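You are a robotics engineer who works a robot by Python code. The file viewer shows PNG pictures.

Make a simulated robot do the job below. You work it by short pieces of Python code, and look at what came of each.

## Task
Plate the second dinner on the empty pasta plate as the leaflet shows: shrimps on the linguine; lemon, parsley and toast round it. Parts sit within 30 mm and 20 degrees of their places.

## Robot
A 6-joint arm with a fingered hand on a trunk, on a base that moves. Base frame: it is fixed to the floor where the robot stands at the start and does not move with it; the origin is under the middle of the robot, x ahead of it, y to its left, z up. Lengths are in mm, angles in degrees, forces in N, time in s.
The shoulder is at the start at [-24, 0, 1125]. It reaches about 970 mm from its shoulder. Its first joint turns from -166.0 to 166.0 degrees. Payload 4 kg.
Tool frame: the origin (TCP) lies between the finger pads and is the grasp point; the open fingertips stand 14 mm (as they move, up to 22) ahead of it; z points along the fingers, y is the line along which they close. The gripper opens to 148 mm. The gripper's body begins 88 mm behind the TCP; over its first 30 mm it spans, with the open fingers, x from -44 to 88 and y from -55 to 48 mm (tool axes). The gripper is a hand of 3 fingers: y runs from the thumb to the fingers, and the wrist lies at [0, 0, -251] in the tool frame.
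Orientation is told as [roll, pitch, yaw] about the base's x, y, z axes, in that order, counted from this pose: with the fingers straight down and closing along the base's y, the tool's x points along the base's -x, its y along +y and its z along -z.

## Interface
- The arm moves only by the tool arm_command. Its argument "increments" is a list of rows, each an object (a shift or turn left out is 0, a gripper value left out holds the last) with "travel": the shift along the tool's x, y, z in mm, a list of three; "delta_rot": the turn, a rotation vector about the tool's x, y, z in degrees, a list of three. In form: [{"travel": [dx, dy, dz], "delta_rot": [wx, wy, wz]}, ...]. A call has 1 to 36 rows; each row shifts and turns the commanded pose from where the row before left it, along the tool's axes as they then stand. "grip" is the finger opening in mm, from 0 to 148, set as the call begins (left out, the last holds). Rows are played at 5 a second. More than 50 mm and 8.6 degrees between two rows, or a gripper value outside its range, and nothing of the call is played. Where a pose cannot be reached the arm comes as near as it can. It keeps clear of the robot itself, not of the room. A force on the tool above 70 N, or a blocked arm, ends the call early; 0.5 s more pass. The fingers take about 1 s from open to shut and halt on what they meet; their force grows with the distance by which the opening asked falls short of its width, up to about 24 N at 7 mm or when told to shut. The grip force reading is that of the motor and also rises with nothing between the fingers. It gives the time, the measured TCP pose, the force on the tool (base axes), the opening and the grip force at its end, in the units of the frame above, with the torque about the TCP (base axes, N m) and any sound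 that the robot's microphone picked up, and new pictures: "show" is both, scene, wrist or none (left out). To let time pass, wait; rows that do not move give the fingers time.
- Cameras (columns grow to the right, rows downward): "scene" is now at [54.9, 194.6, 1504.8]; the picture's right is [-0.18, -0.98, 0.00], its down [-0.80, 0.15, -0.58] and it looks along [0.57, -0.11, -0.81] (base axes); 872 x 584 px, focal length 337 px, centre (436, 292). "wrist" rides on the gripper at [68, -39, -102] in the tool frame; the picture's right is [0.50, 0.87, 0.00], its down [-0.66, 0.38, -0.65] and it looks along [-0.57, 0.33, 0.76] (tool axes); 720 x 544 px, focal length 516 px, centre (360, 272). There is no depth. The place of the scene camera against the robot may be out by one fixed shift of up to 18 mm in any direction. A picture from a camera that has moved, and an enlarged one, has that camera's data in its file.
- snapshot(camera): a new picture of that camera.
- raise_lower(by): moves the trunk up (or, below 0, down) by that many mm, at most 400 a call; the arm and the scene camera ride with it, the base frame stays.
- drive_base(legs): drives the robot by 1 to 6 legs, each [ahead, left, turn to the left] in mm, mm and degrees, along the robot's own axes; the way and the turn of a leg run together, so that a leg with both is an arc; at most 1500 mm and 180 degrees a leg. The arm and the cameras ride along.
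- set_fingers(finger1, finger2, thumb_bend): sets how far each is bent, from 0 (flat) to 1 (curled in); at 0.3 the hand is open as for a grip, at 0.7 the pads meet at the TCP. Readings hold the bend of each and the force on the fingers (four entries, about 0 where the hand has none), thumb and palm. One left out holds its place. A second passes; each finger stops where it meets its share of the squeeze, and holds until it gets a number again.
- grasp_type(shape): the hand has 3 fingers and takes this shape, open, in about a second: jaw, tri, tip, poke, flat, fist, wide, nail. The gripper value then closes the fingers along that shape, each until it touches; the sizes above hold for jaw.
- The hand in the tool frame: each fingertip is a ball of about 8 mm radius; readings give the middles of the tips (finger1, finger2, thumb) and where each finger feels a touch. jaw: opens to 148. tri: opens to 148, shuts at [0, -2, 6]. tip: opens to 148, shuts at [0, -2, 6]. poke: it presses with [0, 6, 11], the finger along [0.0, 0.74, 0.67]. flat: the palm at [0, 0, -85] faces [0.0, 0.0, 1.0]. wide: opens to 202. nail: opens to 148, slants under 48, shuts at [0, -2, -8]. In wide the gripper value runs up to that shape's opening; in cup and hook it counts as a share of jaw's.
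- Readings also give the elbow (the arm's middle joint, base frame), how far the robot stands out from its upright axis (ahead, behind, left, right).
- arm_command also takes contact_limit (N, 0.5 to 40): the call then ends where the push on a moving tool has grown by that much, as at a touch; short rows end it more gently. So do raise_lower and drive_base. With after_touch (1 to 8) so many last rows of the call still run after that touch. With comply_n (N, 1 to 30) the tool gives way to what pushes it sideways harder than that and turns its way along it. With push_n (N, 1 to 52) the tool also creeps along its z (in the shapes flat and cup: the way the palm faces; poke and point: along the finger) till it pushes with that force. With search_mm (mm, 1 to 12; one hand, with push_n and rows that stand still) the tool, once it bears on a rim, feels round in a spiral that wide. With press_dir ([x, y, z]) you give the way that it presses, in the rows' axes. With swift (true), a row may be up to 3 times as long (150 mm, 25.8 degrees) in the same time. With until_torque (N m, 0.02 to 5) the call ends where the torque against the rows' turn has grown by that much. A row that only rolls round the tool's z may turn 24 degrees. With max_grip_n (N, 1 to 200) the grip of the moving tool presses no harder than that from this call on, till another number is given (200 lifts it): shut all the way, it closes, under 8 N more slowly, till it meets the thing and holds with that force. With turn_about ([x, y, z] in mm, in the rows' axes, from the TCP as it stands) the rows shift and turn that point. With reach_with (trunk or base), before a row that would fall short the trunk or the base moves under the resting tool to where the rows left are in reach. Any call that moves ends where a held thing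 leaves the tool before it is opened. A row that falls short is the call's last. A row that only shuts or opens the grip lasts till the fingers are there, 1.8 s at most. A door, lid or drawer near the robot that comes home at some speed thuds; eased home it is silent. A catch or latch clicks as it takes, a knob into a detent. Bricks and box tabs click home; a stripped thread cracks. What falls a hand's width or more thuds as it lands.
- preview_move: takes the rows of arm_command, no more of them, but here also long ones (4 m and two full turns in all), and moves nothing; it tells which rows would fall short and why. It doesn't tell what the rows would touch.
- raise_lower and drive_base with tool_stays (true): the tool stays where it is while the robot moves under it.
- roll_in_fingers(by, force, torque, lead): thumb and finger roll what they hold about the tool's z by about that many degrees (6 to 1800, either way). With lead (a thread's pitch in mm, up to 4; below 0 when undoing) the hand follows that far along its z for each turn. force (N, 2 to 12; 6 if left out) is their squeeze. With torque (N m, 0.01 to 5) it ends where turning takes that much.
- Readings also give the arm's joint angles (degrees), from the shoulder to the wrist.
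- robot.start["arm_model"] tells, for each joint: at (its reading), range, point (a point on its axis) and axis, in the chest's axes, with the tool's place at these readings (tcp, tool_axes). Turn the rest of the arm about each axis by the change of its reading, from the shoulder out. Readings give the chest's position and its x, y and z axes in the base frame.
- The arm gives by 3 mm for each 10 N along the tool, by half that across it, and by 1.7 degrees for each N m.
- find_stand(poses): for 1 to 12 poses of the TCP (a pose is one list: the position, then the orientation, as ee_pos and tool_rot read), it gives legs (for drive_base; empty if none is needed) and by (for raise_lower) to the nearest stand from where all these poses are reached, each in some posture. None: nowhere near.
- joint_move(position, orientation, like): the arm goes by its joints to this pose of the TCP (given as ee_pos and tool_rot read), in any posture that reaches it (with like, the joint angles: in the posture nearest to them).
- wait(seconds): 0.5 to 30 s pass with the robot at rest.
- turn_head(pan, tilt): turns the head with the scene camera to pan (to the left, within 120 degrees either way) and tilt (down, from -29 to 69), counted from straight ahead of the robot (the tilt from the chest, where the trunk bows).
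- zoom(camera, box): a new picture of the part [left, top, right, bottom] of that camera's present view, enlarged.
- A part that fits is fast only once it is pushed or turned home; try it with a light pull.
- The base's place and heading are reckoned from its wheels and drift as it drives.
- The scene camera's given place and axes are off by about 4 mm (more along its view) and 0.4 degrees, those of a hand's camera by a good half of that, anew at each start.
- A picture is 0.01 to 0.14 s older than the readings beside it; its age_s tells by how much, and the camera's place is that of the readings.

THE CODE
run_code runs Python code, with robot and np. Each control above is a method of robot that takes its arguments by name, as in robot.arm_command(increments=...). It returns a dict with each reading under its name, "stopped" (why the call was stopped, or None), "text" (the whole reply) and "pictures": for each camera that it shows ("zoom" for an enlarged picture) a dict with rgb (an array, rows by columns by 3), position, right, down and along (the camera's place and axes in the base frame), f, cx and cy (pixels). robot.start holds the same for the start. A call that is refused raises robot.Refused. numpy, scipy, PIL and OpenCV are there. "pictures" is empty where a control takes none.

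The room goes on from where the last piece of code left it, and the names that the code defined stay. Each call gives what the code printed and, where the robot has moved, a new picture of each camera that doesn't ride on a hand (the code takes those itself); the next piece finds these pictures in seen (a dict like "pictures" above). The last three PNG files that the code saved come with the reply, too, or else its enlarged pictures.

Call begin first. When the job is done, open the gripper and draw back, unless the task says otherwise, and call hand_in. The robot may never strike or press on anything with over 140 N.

Request:
begin()

```text
The code runs in /workdir/runs/start0.
time: 0.0
ee_pos: [326.7, -111.5, 1069.9]
tool_rot: [0.0, 0.0, 0.0]
contact_force: [0.3, -0.3, 0.0]
torque: [0.0, 0.01, 0.03]
opening: 148.1
grasp_force: 0.1
shape: jaw
bend: [0.3, 0.3, 0.3]
finger forces: [0.0, 0.0, 0.1, 0.0, 0.0, 0.1]
fingertips: [[71.0, 41.2, 5.1], [-70.8, 41.0, 5.6], [0.1, -82.7, 6.0]]
joint angles: [19.1, -2.5, 0.0, 121.9, 3.1, 53.5, -110.8]
elbow: [42.9, -7.6, 1495.7]
trunk travel left (down, up): [-275.0, 42.0]
robot x, y, heading: [0.0, -3.3, -0.6]
stands out: [410.0, 278.0, 346.0, 260.0]
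chest position: [-53.5, -0.9, 1130.1]
chest axes: [[0.9912, 0.0, -0.1322], [0.0, 1.0, 0.0], [0.1322, 0.0, 0.9912]]
head pan, tilt: [-10.6, 54.3]
at 0 s; pictures: scene
```

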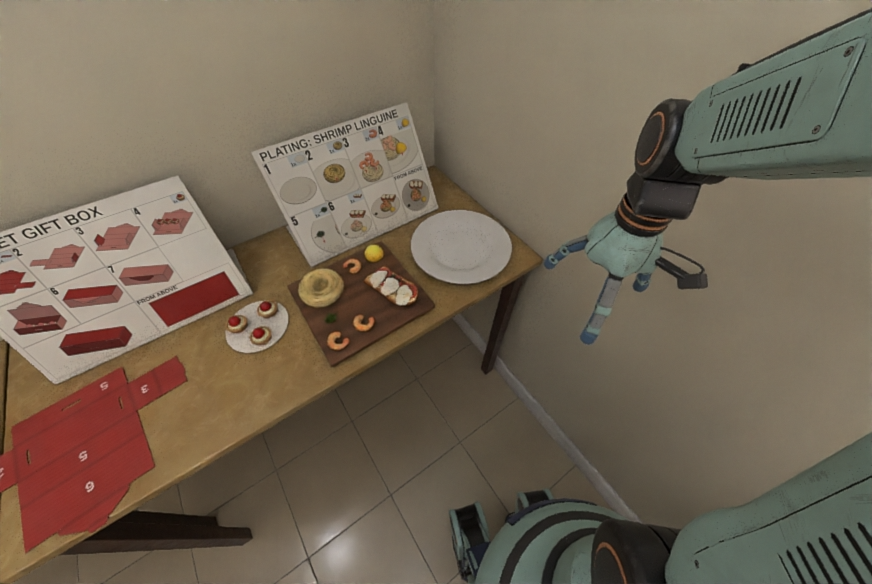

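```python
from PIL import Image
import json
def save(p,name):
    Image.fromarray(p['rgb']).save(name)
print(robot.start.keys())
print(robot.start['arm_model'])
r=robot.zoom(camera='scene',box=[245,95,445,275]); z1=r['pictures']['zoom']; save(z1,'z1.png'); print(r['text'])
r=robot.zoom(camera='scene',box=[275,230,445,375]); z2=r['pictures']['zoom']; save(z2,'z2.png')
r=robot.snapshot(camera='wrist'); print(r['text']); save(r['pictures']['wrist'],'w.png')
```

```text
dict_keys(['stopped', 'text', 'time', 'ee_pos', 'tool_rot', 'contact_force', 'torque', 'opening', 'grasp_force', 'shape', 'bend', 'finger forces', 'fingertips', 'joint angles', 'elbow', 'trunk travel left (down, up)', 'robot x, y, heading', 'stands out', 'chest position', 'chest axes', 'head pan, tilt', 'pictures', 'arm_model'])
{'at': [19.12, -2.51, 0.0, 121.89, 3.09, 53.47, -110.81], 'range': [[-164.0, 164.0], [-84.0, 118.0], [0.0, 0.0], [2.0, 147.0], [-164.0, 164.0], [-115.0, 115.0], [-172.0, 172.0]], 'point': [[30.0, 0.0, -167.5], [30.0, 0.0, 0.0], [25.4, 1.6, 112.2], [50.4, -7.1, 375.7], [159.1, -44.8, 354.6], [352.6, -111.8, 239.3], [361.8, -111.8, 169.9]], 'axis': [[0.0, 0.0, -1.0], [0.3276, 0.9448, 0.0], [0.0, 0.0, 0.0], [0.3276, 0.9448, 0.0], [0.8233, -0.2855, -0.4906], [0.3521, 0.9348, 0.047], [0.1324, 0.0, -0.9912]], 'slides': [False, False, False, False, False, False, False], 'tcp': [385.8, -111.8, -9.2], 'tool_axes': [[-0.9912, 0.0, -0.1324], [0.0, 1.0, 0.0], [0.1324, 0.0, -0.9912]]}
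3.24 times; it has an f, cx and cy of its own
taken
at 0 s; pictures: z1.png, z2.png, w.png
```

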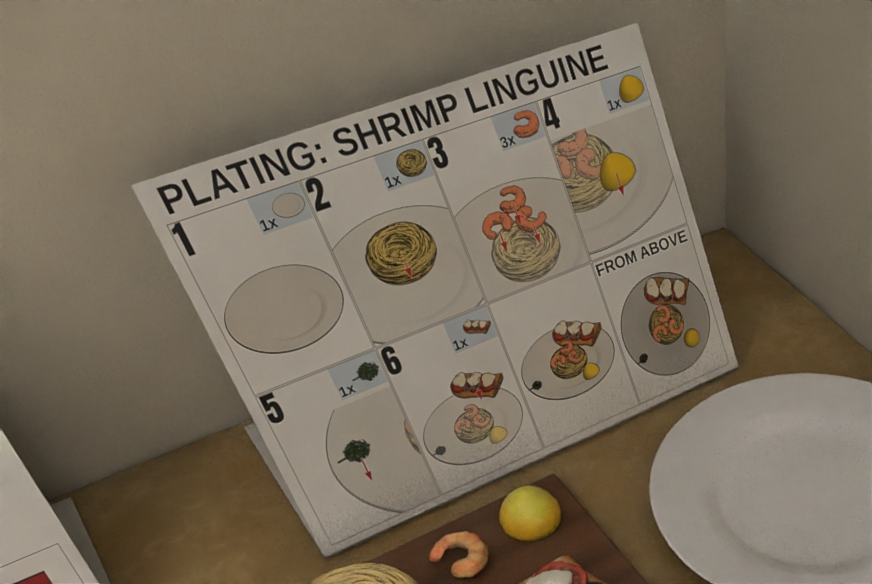

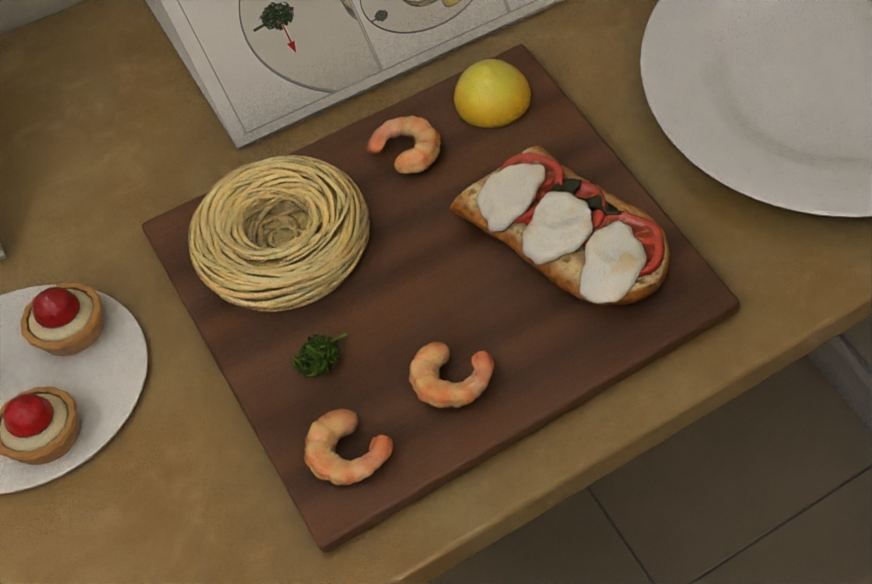

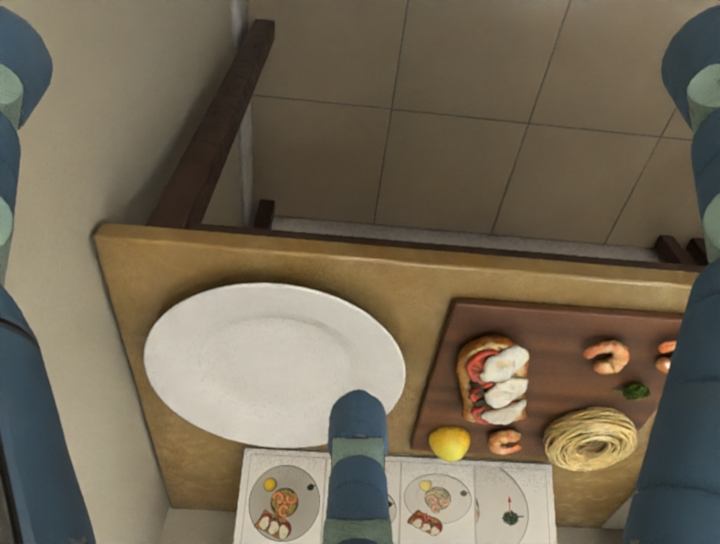

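```python
S0=robot.start['pictures']['scene']
W0=r['pictures']['wrist']
print({k:v for k,v in S0.items() if k!='rgb'})
print({k:v for k,v in W0.items() if k!='rgb'})
r=robot.zoom(camera='scene',box=[365,165,445,225]); a=r['pictures']['zoom']; save(a,'z1.png'); print(r['text'])
r=robot.zoom(camera='scene',box=[345,115,435,190]); a=r['pictures']['zoom']; save(a,'z2.png')
r=robot.zoom(camera='wrist',box=[230,440,350,544]); a=r['pictures']['zoom']; save(a,'z3.png')
```

```text
{'position': array([  54.9,  194.6, 1504.8]), 'right': array([-0.184 , -0.9829,  0.    ]), 'down': array([-0.7983,  0.1494, -0.5834]), 'along': array([ 0.5735, -0.1073, -0.8122]), 'f': 337.0, 'cx': 436.0, 'cy': 292.0, 'age_s': 0.036}
{'position': array([ 260.5, -149.6, 1171.1]), 'right': array([-4.998e-01,  8.661e-01,  3.000e-04]), 'down': array([0.6561, 0.3784, 0.6529]), 'along': array([ 0.5655,  0.3265, -0.7574]), 'f': 515.8, 'cx': 360.0, 'cy': 272.0, 'age_s': 0.052}
9.73 times; it has an f, cx and cy of its own
at 0 s; pictures: z1.png, z2.png, z3.png
```

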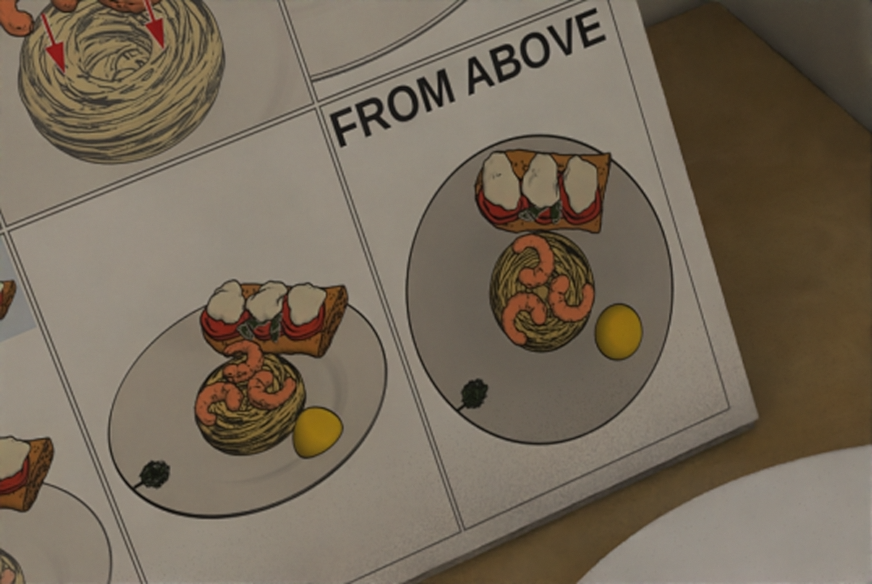

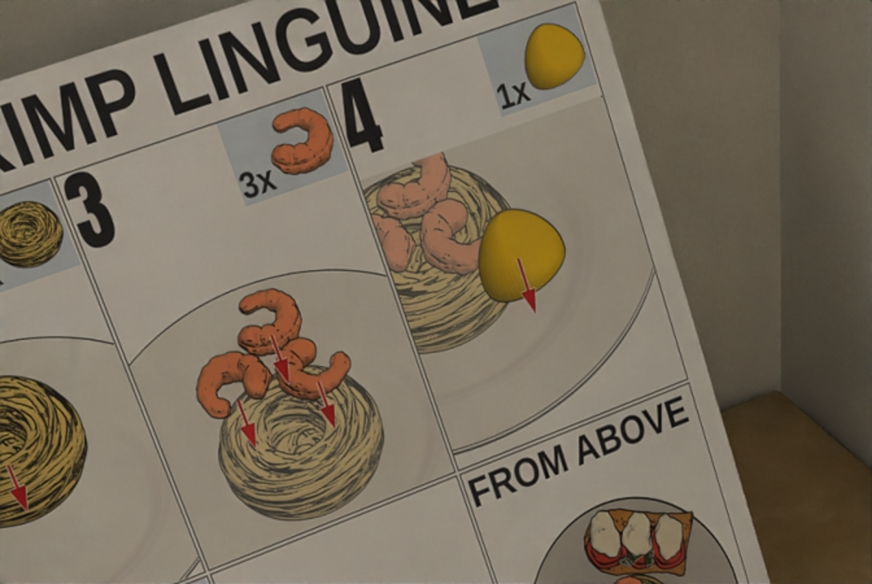

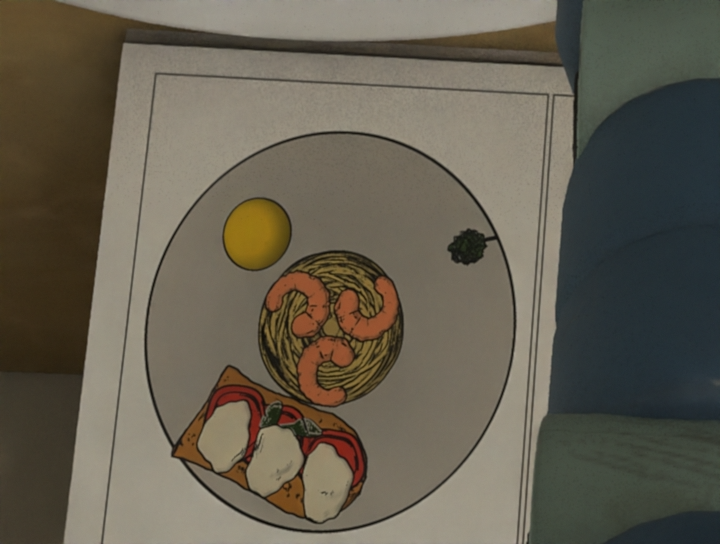

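```python
r=robot.turn_head(pan=45,tilt=40); save(r['pictures']['scene'],'a.png'); Sa=r['pictures']['scene']
r=robot.turn_head(pan=105,tilt=35); save(r['pictures']['scene'],'b.png')
r=robot.turn_head(pan=-90,tilt=45); save(r['pictures']['scene'],'c.png')
r=robot.turn_head(pan=0,tilt=50); print(r['text'])
```

```text
time: 8.7
ee_pos: [326.7, -111.5, 1069.9]
tool_rot: [0.0, 0.0, 0.0]
contact_force: [0.0, 0.2, -0.2]
torque: [0.0, 0.0, 0.02]
opening: 148.1
grasp_force: 0.0
shape: jaw
bend: [0.3, 0.3, 0.3]
finger forces: [0.1, 0.0, 0.0, 0.1, 0.0, 0.0]
fingertips: [[71.0, 41.2, 5.1], [-70.8, 41.0, 5.6], [0.1, -82.7, 6.0]]
joint angles: [19.1, -2.5, 0.0, 121.9, 3.1, 53.5, -110.8]
elbow: [42.9, -7.6, 1495.7]
trunk travel left (down, up): [-275.0, 42.0]
robot x, y, heading: [0.0, -3.3, -0.6]
stands out: [410.0, 278.0, 335.0, 260.0]
chest position: [-53.5, -0.9, 1130.1]
chest axes: [[0.9912, 0.0, -0.1322], [0.0, 1.0, 0.0], [0.1322, 0.0, 0.9912]]
head pan, tilt: [-0.1, 50.0]
at 9 s; pictures: scene, a.png, b.png, c.png
```

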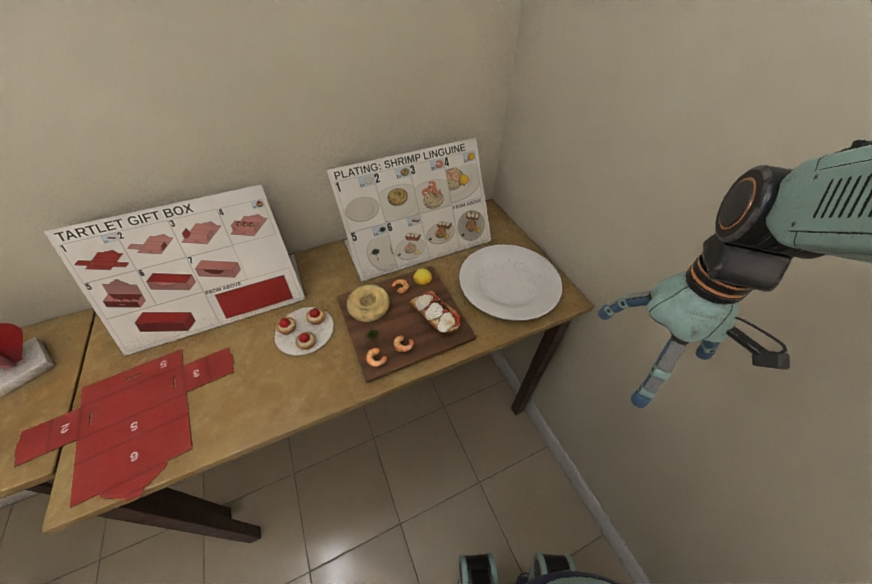

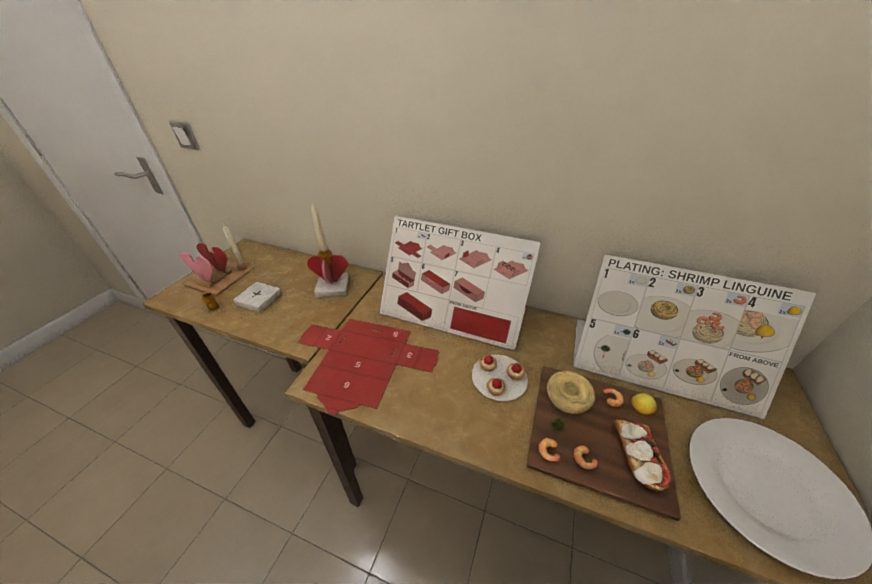

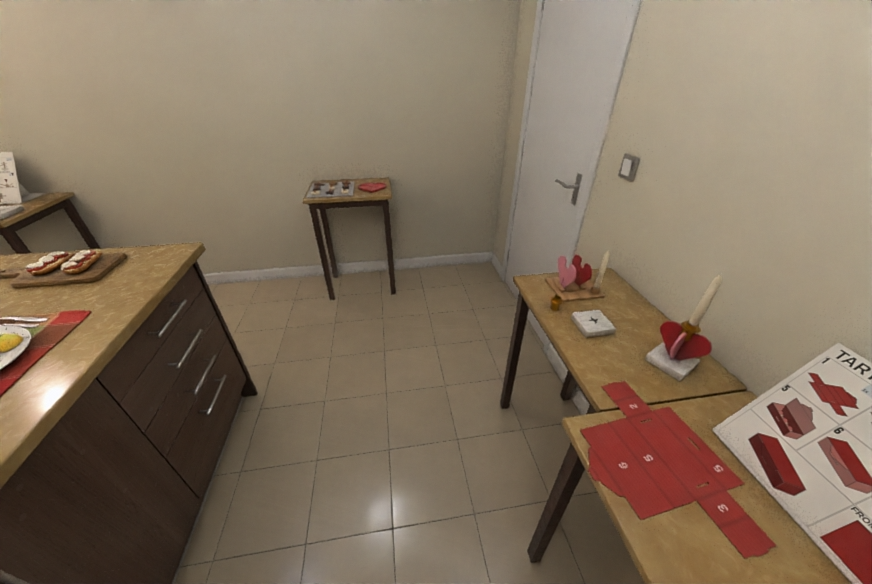

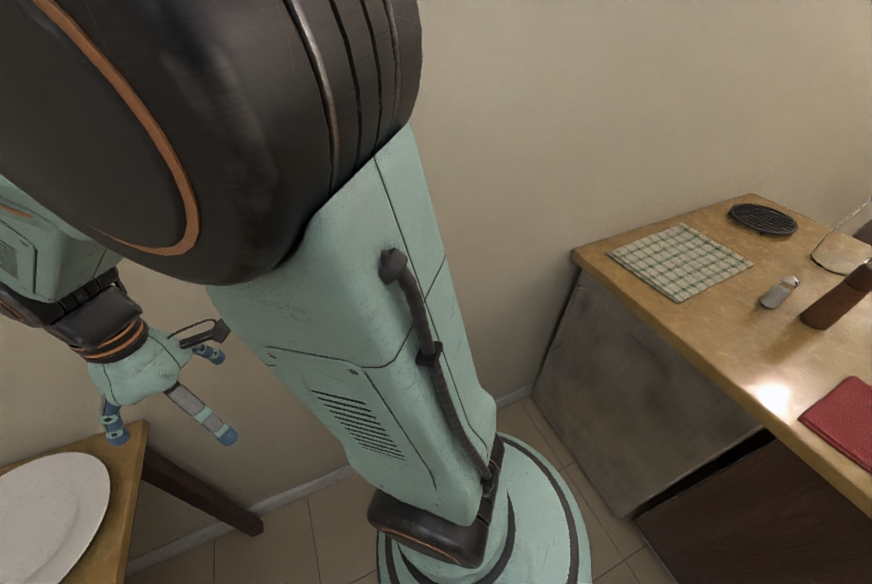

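```python
import cv2
from scipy.spatial.transform import Rotation as Rot
np.set_printoptions(precision=1,suppress=True,linewidth=160)
def ray(p,u,v):
    d=np.array(p['along'])+np.array(p['right'])*(u-p['cx'])/p['f']+np.array(p['down'])*(v-p['cy'])/p['f']
    return np.array(p['position'],float),d/np.linalg.norm(d)
def onz(p,u,v,z):
    o,d=ray(p,u,v); return o+d*(z-o[2])/d[2]
def tri(*obs):
    A=np.zeros((3,3));b=np.zeros(3);rs=[]
    for p,u,v in obs:
        o,d=ray(p,u,v);M=np.eye(3)-np.outer(d,d);A+=M;b+=M@o;rs.append((o,M))
    x=np.linalg.solve(A,b)
    return x,np.array([np.linalg.norm(M@(x-o)) for o,M in rs])
def proj(p,X):
    X=np.atleast_2d(X)-p['position']
    z=X@p['along']
    return np.stack([p['cx']+p['f']*(X@p['right'])/z,p['cy']+p['f']*(X@p['down'])/z],1)
for n,a,b in [('table corner',(542,260),(97,227)),('lemon',(374,253),(449,443)),('board FR',(435,305),(455,298)),('board BR',(380.5,241),(411,447)),('parsley',(331,318),(636,390)),('nest',(321,285),(593,445)),('shrimp',(364,324),(607,356)),('leaflet BR',(439,208),(244,449))]:
    print(n,*tri((S0,*a),(W0,*b)))
```

```text
table corner [ 625.  -220.   778.8] [2.3 2.3]
lemon [712.7 245.7 813. ] [5.8 5.8]
board FR [519.1 110.6 796.6] [2.7 2.7]
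board BR [767.8 224.8 798.2] [4.1 4.1]
parsley [520. 365. 812.] [4.2 4.2]
nest [611.5 384.9 828.6] [3.7 3.7]
shrimp [490.8 288.  813.1] [6.6 6.6]
leaflet BR [872.   30.5 804.3] [5.3 5.3]
at 9 s; pictures: none, as the robot has not moved
```

```python
def unit(v): v=np.array(v,float); return v/np.linalg.norm(v)
c=[(168,224),(639,67),(727,363),(329,542)]
d=[ray(z1,*q)[1] for q in c]
ex=unit(np.cross(np.cross(d[0],d[1]),np.cross(d[3],d[2]))); ey=unit(np.cross(np.cross(d[0],d[3]),np.cross(d[1],d[2])))
if ex[1]>0: ex=-ex
if ey[2]>0: ey=-ey
print(ex.round(3)*1000,ey*1000,ex@ey, np.degrees(np.arctan2(ex[1],ex[0])))
n=unit(np.cross(ex,ey))
P0=np.array([872,30.5,795])
def rectify(p,origin,ex,ey,w,h,s):
    X,Y=np.meshgrid(np.arange(int(w*s))/s,np.arange(int(h*s))/s)
    P=origin+X.reshape(-1,1)*ex+Y.reshape(-1,1)*ey
    uv=proj(p,P).astype(np.float32)
    return cv2.remap(p['rgb'],uv[:,0].reshape(X.shape)-0.5,uv[:,1].reshape(X.shape)-0.5,cv2.INTER_CUBIC)
o=np.array(z1['position'])
C=[o+dd*((P0-o)@n)/(dd@n) for dd in d]; print(np.array(C))
ey=unit(np.cross(n,ex))
r=robot.zoom(camera='scene',box=[320,130,500,285]); zz=r['pictures']['zoom']
im=rectify(z1,C[0]-20*ex-50*ey,ex,ey,470,340,2.5)
Image.fromarray(im).save('a.png')
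r=robot.zoom(camera='wrist',box=[230,440,350,544]); za=r['pictures']['zoom']
im=rectify(za,C[2]-140*ex-150*ey,ex,ey,170,170,5)
Image.fromarray(im).save('b.png')
for q in [(542,260),(50,556)]: print(onz(S0,*q,780))
```

```text
[ 397. -918.    2.] [-470.9 -200.6 -859.1] -0.004595821302273446 -66.58938128610659
[[ 835.2  469.6 1030.4]
 [ 995.8   98.7 1031.1]
 [ 871.8   45.9  804.9]
 [ 711.2  416.7  804.1]]
[ 621.3 -217.8  780. ]
[145.6 843.1 780. ]
at 9 s; pictures: a.png, b.png
```

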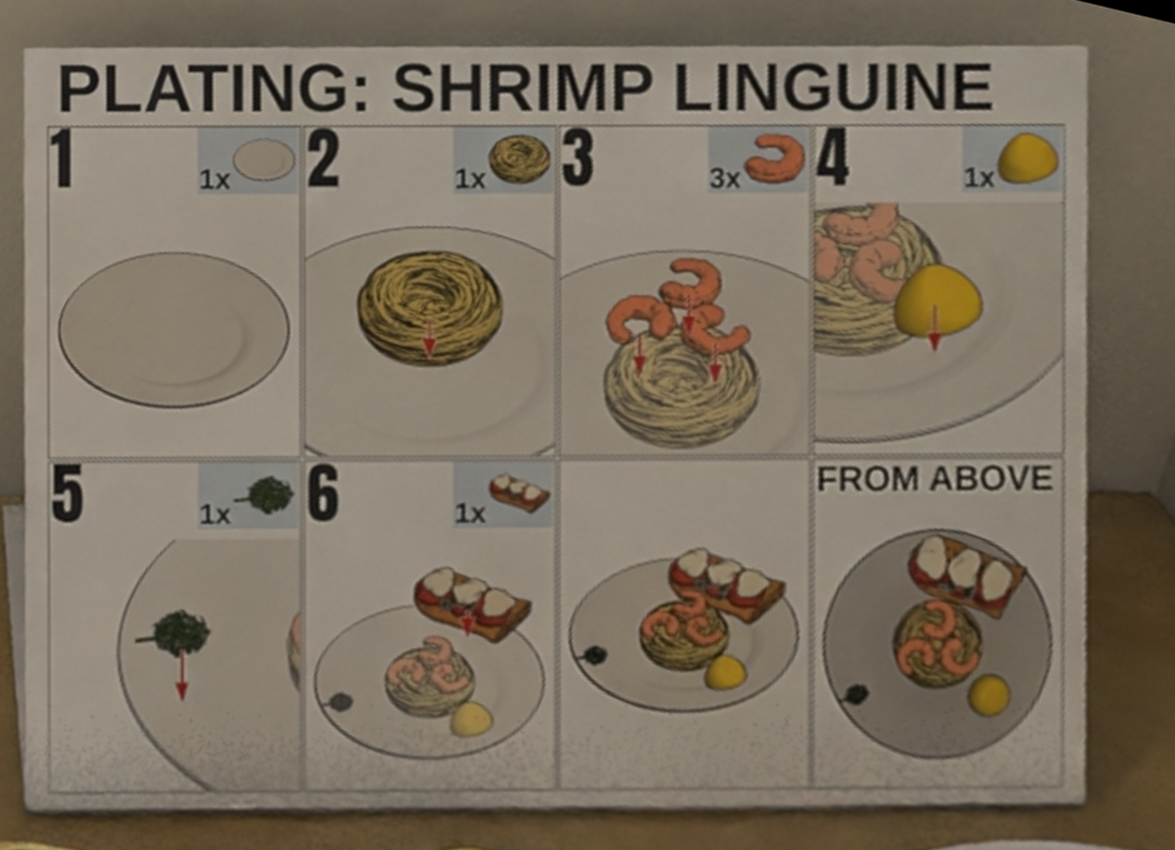

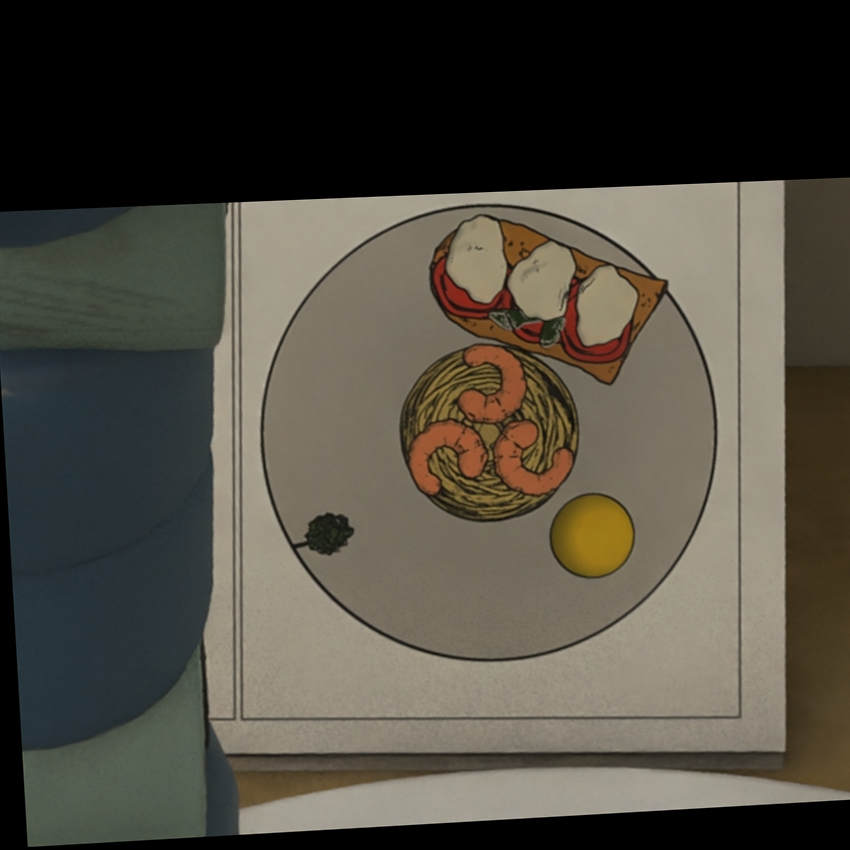

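```python
LEAF=im.copy()
r=robot.drive_base(legs=[[0,0,24.5],[190,-70,0]])
print(r['text'])
r=robot.turn_head(pan=-15,tilt=58)
```

```text
time: 11.9
ee_pos: [547.0, 43.0, 1069.7]
tool_rot: [0.0, -0.1, 23.8]
contact_force: [0.0, -0.3, -0.8]
torque: [0.01, 0.0, 0.0]
opening: 148.1
grasp_force: 0.0
shape: jaw
bend: [0.3, 0.3, 0.3]
finger forces: [0.1, 0.1, 0.0, 0.0, 0.0, 0.0]
fingertips: [[71.0, 41.2, 5.1], [-70.8, 41.0, 5.6], [0.1, -82.7, 6.0]]
joint angles: [19.1, -2.5, 0.0, 121.9, 3.1, 53.5, -110.8]
elbow: [246.5, 23.8, 1493.5]
trunk travel left (down, up): [-275.0, 42.0]
robot x, y, heading: [204.3, 13.0, 23.7]
stands out: [410.0, 278.0, 334.0, 260.0]
chest position: [152.7, -8.2, 1128.6]
chest axes: [[0.9068, 0.4001, -0.1327], [-0.4036, 0.9149, 0.0002], [0.1214, 0.0534, 0.9912]]
head pan, tilt: [-0.1, 50.0]
at 13 s; pictures: scene
```

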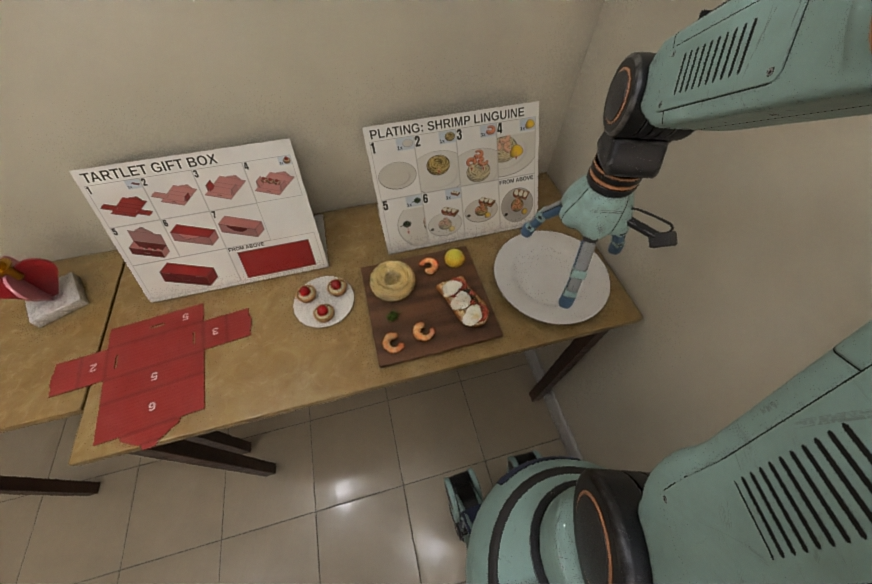

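```python
R0=np.diag([-1.,1,-1])
def Rm(rpy): return Rot.from_euler('xyz',rpy,degrees=True).as_matrix()@R0
def rpy(R): return Rot.from_matrix(R@R0).as_euler('xyz',degrees=True)
ST={'r':r}
def upd(r):
    if 'ee_pos' in r: ST['r']=r
    return r
def pose(): r=ST['r']; return np.array(r['ee_pos'],float),Rm(r['tool_rot'])
def brief(r=None):
    r=r or ST['r']
    print('t',r['time'],'pos',r['ee_pos'],'rot',r['tool_rot'],'F',r['contact_force'],'open',r['opening'],'gf',r['grasp_force'],'ff',r['finger forces'],'J',r['joint angles'],'stop',r['stopped'])
    for l in r['text'].split('\n'):
        if any(w in l for w in ('sound','short','heard','touch')): print('   !',l)
def mkrows(p0,Ra,p1,Rb,step=30,astep=6,ease=True):
    rv=Rot.from_matrix(Ra.T@Rb).as_rotvec()
    n=max(1,int(np.ceil(np.linalg.norm(p1-p0)/step)),int(np.ceil(np.degrees(np.linalg.norm(rv))/astep)))
    w=[1.]*n
    if ease and n>=3: w=[.33,.67]+[1.]*(n-2)+[.67,.33]
    w=np.array(w)/sum(w); rows=[];Rc=Ra
    for k in w:
        rows.append({'travel':(Rc.T@(p1-p0)*k).tolist(),'delta_rot':np.degrees(rv*k).tolist()})
        Rc=Rc@Rot.from_rotvec(rv*k).as_matrix()
    return rows
def goto(p=None,o=None,step=30,astep=6,q=False,ease=True,**kw):
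    p0,Ra=pose()
    p1=p0 if p is None else np.array(p,float)
    Rb=Ra if o is None else (o if np.ndim(o)==2 else Rm(o))
    rows=mkrows(p0,Ra,p1,Rb,step,astep,ease)
    for i in range(0,len(rows),36):
        r=upd(robot.arm_command(increments=rows[i:i+36],**kw))
        if r['stopped']: break
    if not q or r['stopped']: brief(r)
    return r
def prev(p,o):
    p0,Ra=pose(); Rb=o if np.ndim(o)==2 else Rm(o)
    rows=mkrows(p0,Ra,np.array(p,float),Rb,60,12,False)
    print(robot.preview_move(increments=rows)['text'])
def grip(g,n=1,q=False,**kw):
    r=upd(robot.arm_command(increments=[{'travel':[0,0,0]}]*n,grip=g,**kw))
    if not q: brief(r)
    return r
def snap(cam='wrist',name=None):
    p=robot.snapshot(camera=cam)['pictures'][cam]
    if name: save(p,name)
    return p
def zoom(cam,box,name=None):
    p=robot.zoom(camera=cam,box=[int(round(b)) for b in box])['pictures']['zoom']
    if name: save(p,name)
    return p
for sh in ['jaw','tri','tip','nail']:
    r=upd(robot.grasp_type(shape=sh)); print(sh,r['fingertips'])
    for g in [100,60,40,20,8]:
        r=grip(g,q=True); print('  ',g,r['opening'],r['fingertips'],r['bend'])
        if g==20 and sh in('tip','nail'): zoom('scene',[440,120,660,300],sh+'.png')
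r=upd(robot.grasp_type(shape='jaw'))
W1=snap('wrist','w.png')
```

```text
jaw [[71.0, 41.2, 5.1], [-70.8, 41.0, 5.6], [0.1, -82.7, 6.0]]
   100 99.7 [[50.1, 28.2, 5.4], [-49.6, 27.9, 6.3], [0.6, -58.5, 6.3]] [0.43, 0.43, 0.44]
   60 59.7 [[32.5, 19.4, 5.3], [-32.4, 18.5, 5.6], [-0.4, -38.4, 6.1]] [0.55, 0.55, 0.54]
   40 38.7 [[23.7, 13.2, 6.6], [-23.4, 12.4, 5.3], [0.2, -27.7, 6.2]] [0.59, 0.59, 0.6]
   20 19.5 [[12.2, 6.8, 3.7], [-12.7, 7.3, 3.5], [-0.1, -14.5, 5.0]] [0.68, 0.68, 0.65]
   8 11.0 [[5.3, 3.3, 2.4], [-6.0, 2.7, 1.8], [-0.5, -6.8, 2.8]] [0.72, 0.72, 0.68]
tri [[67.7, 38.8, 6.8], [-68.1, 38.8, 7.2], [0.0, -78.6, 7.1]]
   100 98.1 [[49.8, 30.0, 5.3], [-49.6, 29.1, 5.9], [0.0, -58.3, 6.2]] [0.43, 0.43, 0.45]
   60 57.9 [[31.9, 18.2, 6.6], [-32.1, 18.7, 5.4], [0.4, -36.8, 6.2]] [0.54, 0.54, 0.54]
   40 39.8 [[23.5, 13.8, 5.3], [-22.8, 13.2, 6.0], [-0.2, -28.0, 6.2]] [0.6, 0.6, 0.59]
   20 18.0 [[10.0, 6.6, 3.2], [-11.4, 5.4, 3.9], [0.4, -12.3, 4.1]] [0.69, 0.68, 0.66]
   8 8.8 [[6.1, 3.0, 3.2], [-5.7, 2.9, 3.7], [0.3, -8.4, 3.7]] [0.71, 0.71, 0.68]
tip [[70.0, 39.9, 5.4], [-69.0, 40.0, 5.6], [0.5, -81.2, 7.4]]
   100 97.0 [[49.1, 29.1, 5.6], [-50.5, 28.2, 5.4], [-0.4, -58.0, 5.4]] [0.43, 0.43, 0.44]
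   60 58.1 [[31.5, 17.4, 5.9], [-31.9, 17.1, 6.6], [-0.5, -36.7, 6.6]] [0.54, 0.54, 0.54]
   40 38.8 [[21.6, 12.9, 4.9], [-21.1, 13.0, 5.2], [-0.2, -26.8, 5.1]] [0.61, 0.61, 0.59]
   20 18.6 [[5.2, 3.2, -0.1], [-6.2, 3.0, 0.1], [0.1, -8.4, 1.7]] [0.72, 0.72, 0.66]
   8 10.6 [[5.4, 3.0, 3.2], [-6.5, 3.1, 3.6], [-0.1, -9.3, 4.1]] [0.71, 0.71, 0.68]
nail [[68.1, 39.6, 7.1], [-69.0, 40.6, 8.0], [0.2, -78.8, 6.6]]
   100 99.5 [[49.7, 29.3, 6.0], [-49.1, 29.3, 5.9], [-0.2, -58.2, 5.6]] [0.43, 0.43, 0.43]
   60 59.2 [[26.8, 16.7, -1.7], [-27.4, 16.3, -2.0], [-0.2, -35.3, -0.9]] [0.6, 0.59, 0.48]
   40 39.0 [[21.9, 13.2, -9.1], [-22.5, 12.6, -8.6], [-0.5, -27.8, -7.1]] [0.65, 0.65, 0.53]
   20 19.9 [[15.5, 8.8, -8.9], [-14.9, 9.6, -8.9], [0.3, -18.0, -9.5]] [0.71, 0.71, 0.58]
   8 7.3 [[7.8, 5.2, -10.3], [-7.7, 5.1, -8.9], [-0.7, -10.8, -9.3]] [0.74, 0.74, 0.62]
at 44 s; pictures: scene, tip.png, nail.png, w.png
```

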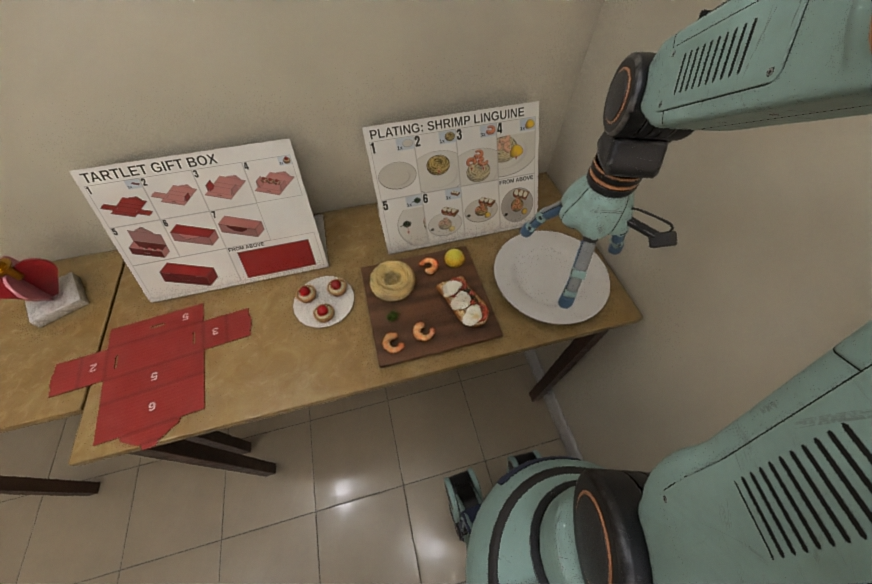

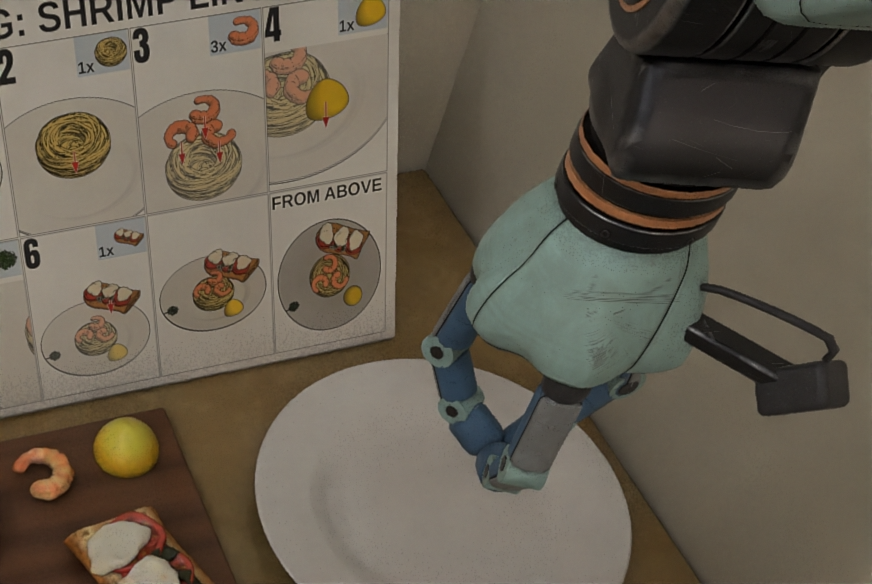

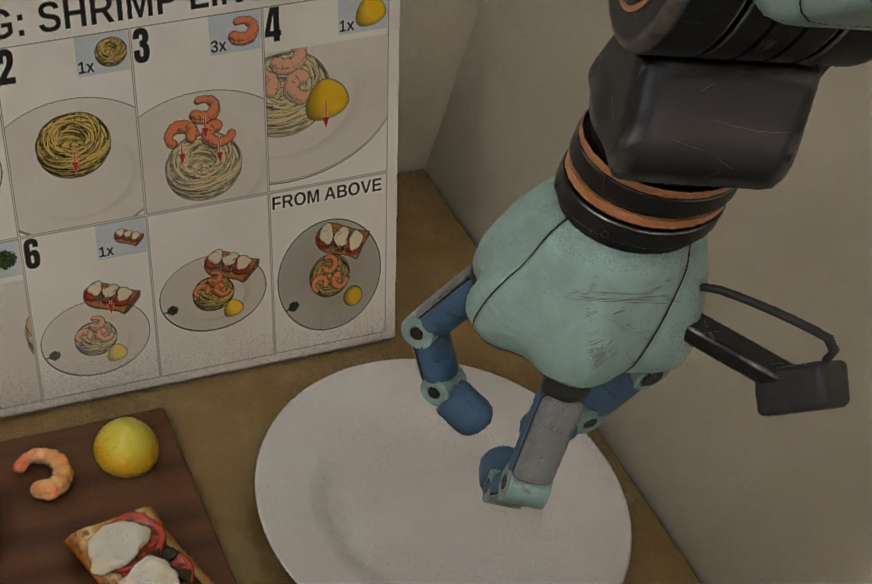

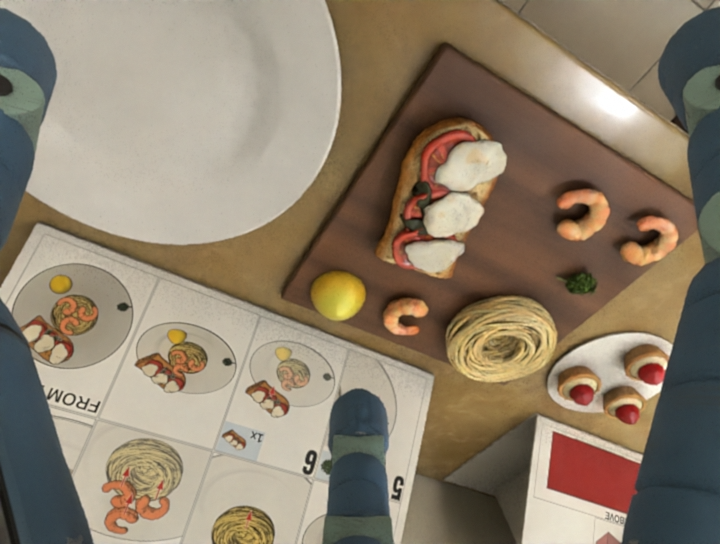

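```python
p,R=pose()
Rc=R.T@np.stack([W1['right'],W1['down'],W1['along']],1); tc=R.T@(W1['position']-p)
U_,_,V_=np.linalg.svd(Rc); Rc=U_@V_
print(Rc*1000,tc)
TY=23.5
eu=np.array([np.cos(np.radians(TY)),np.sin(np.radians(TY)),0]); ev=np.array([-eu[1],eu[0],0]); ez=np.array([0,0,1.])
def B(u,v,z): return u*eu+v*ev+z*ez
def T(X): X=np.array(X); return np.stack([X@eu,X@ev,X@ez],-1)
def campose(c,target,up):
    a=unit(np.array(target)-c); dn=-np.array(up,float); dn=unit(dn-a*(dn@a)); rt=np.cross(dn,a)
    Rt=np.stack([rt,dn,a],1)@Rc.T
    return c-Rt@tc,Rt
for n,q,z in [('plate',(175,60),800),('lemon',(338,295),815),('nest',(502,338),830),('sh',(650,240),810),('toast',(445,200),820)]: print(n,T(onz(W1,*q,z)))
pA,RA=campose(B(650,-10,1150),B(650,-10,800),eu)
print(T(pA),rpy(RA))
prev(B(600,-100,1070),[0,0,-90])
print(robot.find_stand(poses=[list(pA)+list(rpy(RA))])['text'])
```

```text
[[ 499.3 -657.1 -564.8]
 [ 866.4  377.7  326.5]
 [  -1.2 -652.3  757.9]] [  67.2  -39.3 -100.7]
plate [ 623.5 -267.8  800. ]
lemon [751.9 -67.1 815. ]
nest [709.1  93.2 830. ]
sh [560.2 139.5 810. ]
toast [612.7 -45.3 820. ]
[ 656.7  -10.3 1022.9] [-23.3  34.4 166.3]
every row is in reach
fingertips at the last pose, as now bent (base frame): [[631.0, 219.0, 1063.0], [631.0, 77.0, 1063.0], [508.0, 148.0, 1063.0]]
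legs: []
by: 0.0
at 44 s; pictures: scene
```

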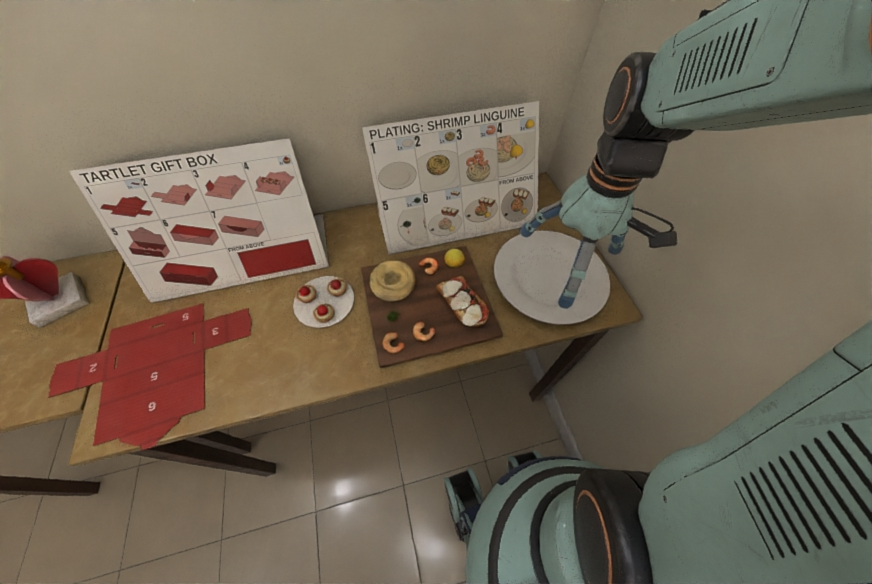

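```python
goto(B(600,-100,1070),[0,0,-70],astep=8)
goto(B(630,-10,1070),[0,0,-170],astep=8)
prev(pA,RA)
goto(pA,RA)
WA=snap('wrist','a.png')
```

```text
t 47.6 pos [589.0, 148.9, 1069.4] rot [-0.4, -0.4, -70.1] F [0.0, -0.7, -0.4] open 147.7 gf 0.1 ff [0.0, 0.0, 0.1, 0.0, 0.0, 0.0] J [4.5, 6.3, 0.0, 109.6, 0.4, 56.9, -0.9] stop None
t 50.9 pos [584.1, 241.4, 1069.4] rot [-0.5, 0.0, -169.7] F [0.5, 0.4, 0.0] open 147.7 gf 0.1 ff [0.0, 0.0, 0.0, 0.1, 0.0, 0.1] J [-7.0, 10.6, 0.0, 103.3, -0.7, 58.4, 110.8] stop None
would fall short: row 4 (row 4: joint 6 at its end (1 is at the shoulder); short by 9.0 mm and 7.0 degrees; another posture of the arm reaches the last pose; with reach_with the robot looks for a place from which the rows are in reach)
fingertips at the last pose, as now bent (base frame): [[665.0, 200.0, 1047.0], [552.0, 228.0, 966.0], [609.0, 331.0, 1047.0]]
t 52.9 pos [602.2, 250.0, 1034.0] rot [-18.2, 29.2, 171.6] F [0.1, -0.4, 0.4] open 147.7 gf 0.0 ff [0.0, 0.0, 0.1, 0.1, 0.0, 0.0] J [-8.7, 2.6, 0.0, 131.2, -45.3, 6.7, 169.4] stop None
   ! out of reach, approached as far as the arm can: row 9 (row 9: joint 6 at its end (1 is at the shoulder); short by 5.0 mm and 3.0 degrees)
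at 53 s; pictures: scene, a.png
```

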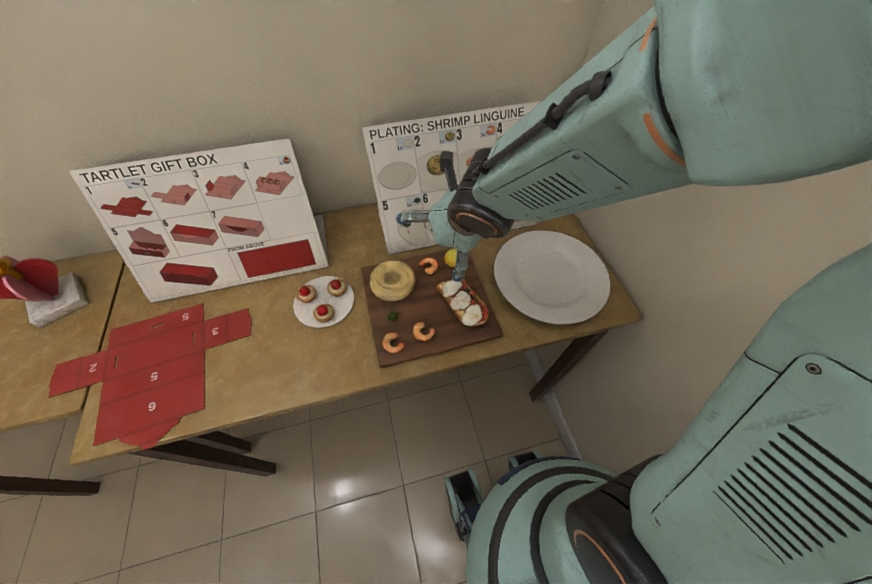

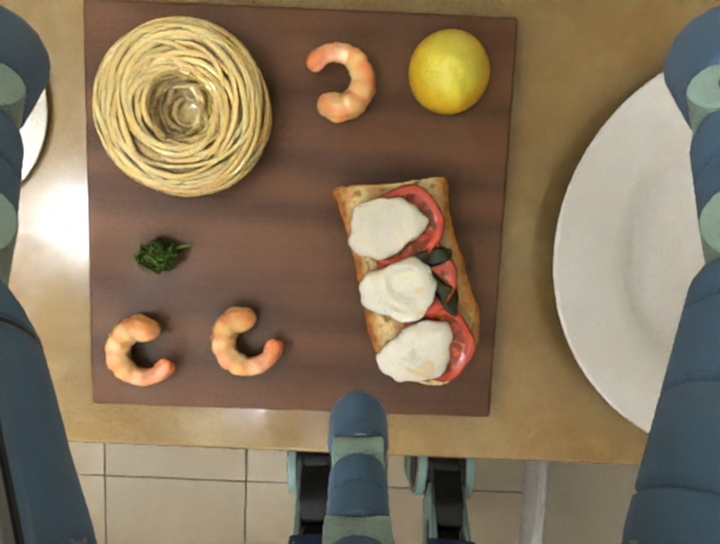

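```python
ZA1=zoom('wrist',[90,220,310,400],'z1.png')
ZA2=zoom('wrist',[280,10,510,150],'z2.png')
ZA3=zoom('wrist',[290,165,540,400])
ZA4=zoom('wrist',[70,5,300,205])
pB,RB=campose(B(600,-265,1200),B(640,-275,800),eu)
p,R=pose()
prev(pB,R)
pB,RB=campose(B(590,-260,1200),B(660,-275,800),eu*.95+ev*.3)
prev(pB,RB)
```

```text
every row is in reach
fingertips at the last pose, as now bent (base frame): [[739.0, -46.0, 1093.0], [617.0, -28.0, 1023.0], [677.0, 81.0, 1092.0]]
would fall short: row 1, 2, 3 (row 1: the arm can't take that pose from this posture; short by 15.0 mm and 1.0 degrees; another posture of the arm reaches the last pose; with reach_with the robot looks for a place from which the rows are in reach)
fingertips at the last pose, as now bent (base frame): [[740.0, -26.0, 1109.0], [639.0, -31.0, 1009.0], [647.0, 81.0, 1096.0]]
at 53 s; pictures: scene, z1.png, z2.png
```

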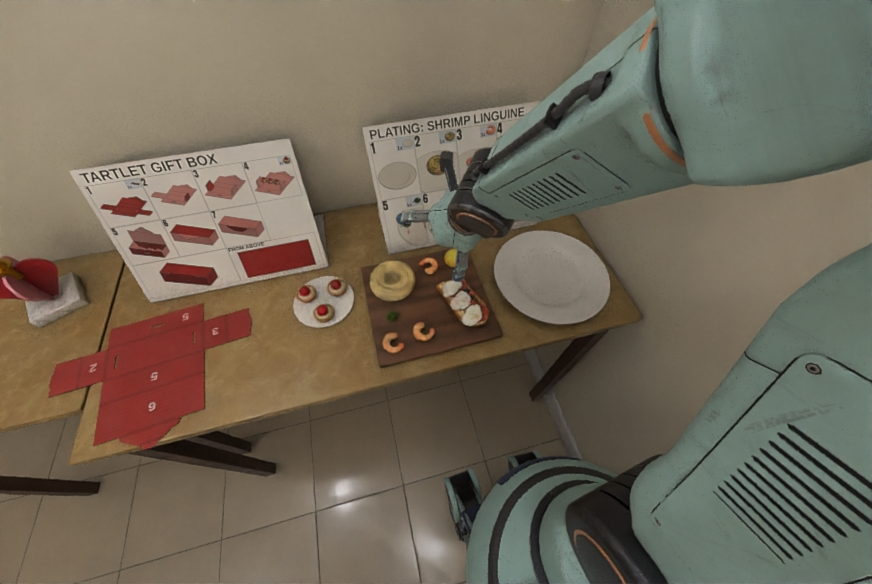

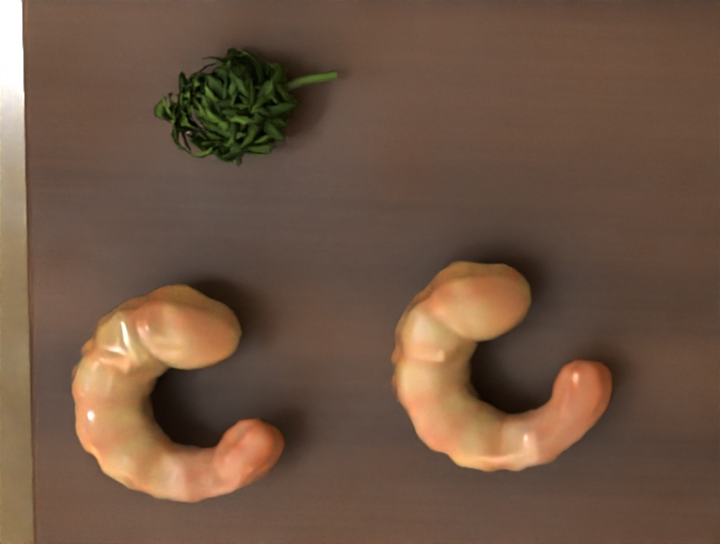

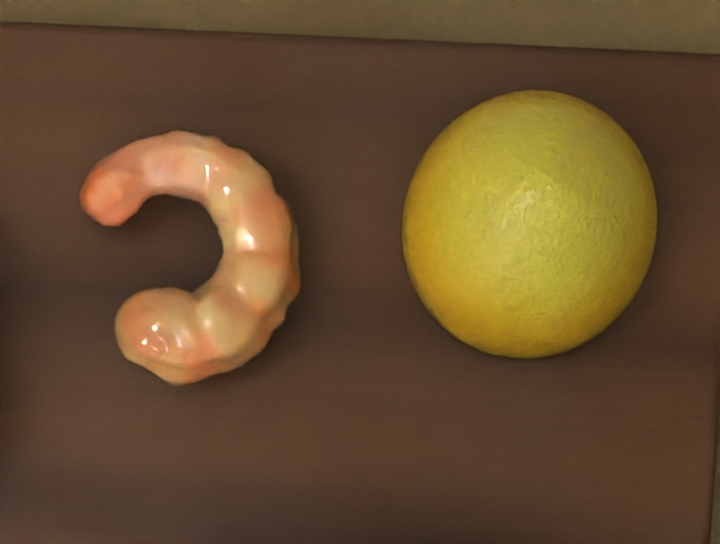

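```python
pB,_=campose(B(600,-265,1200),B(640,-275,800),eu)
goto(pB,None)
WB=snap('wrist','a.png')
ZB1=zoom('wrist',[230,0,480,130],'z1.png')
```

```text
t 55.6 pos [674.5, 0.5, 1072.7] rot [-18.3, 29.4, 171.6] F [0.4, -0.4, -0.2] open 147.7 gf 0.0 ff [0.0, 0.1, 0.0, 0.0, 0.0, 0.0] J [35.6, 2.6, 0.0, 124.3, 55.2, 29.2, 38.0] stop None
at 56 s; pictures: scene, a.png, z1.png
```

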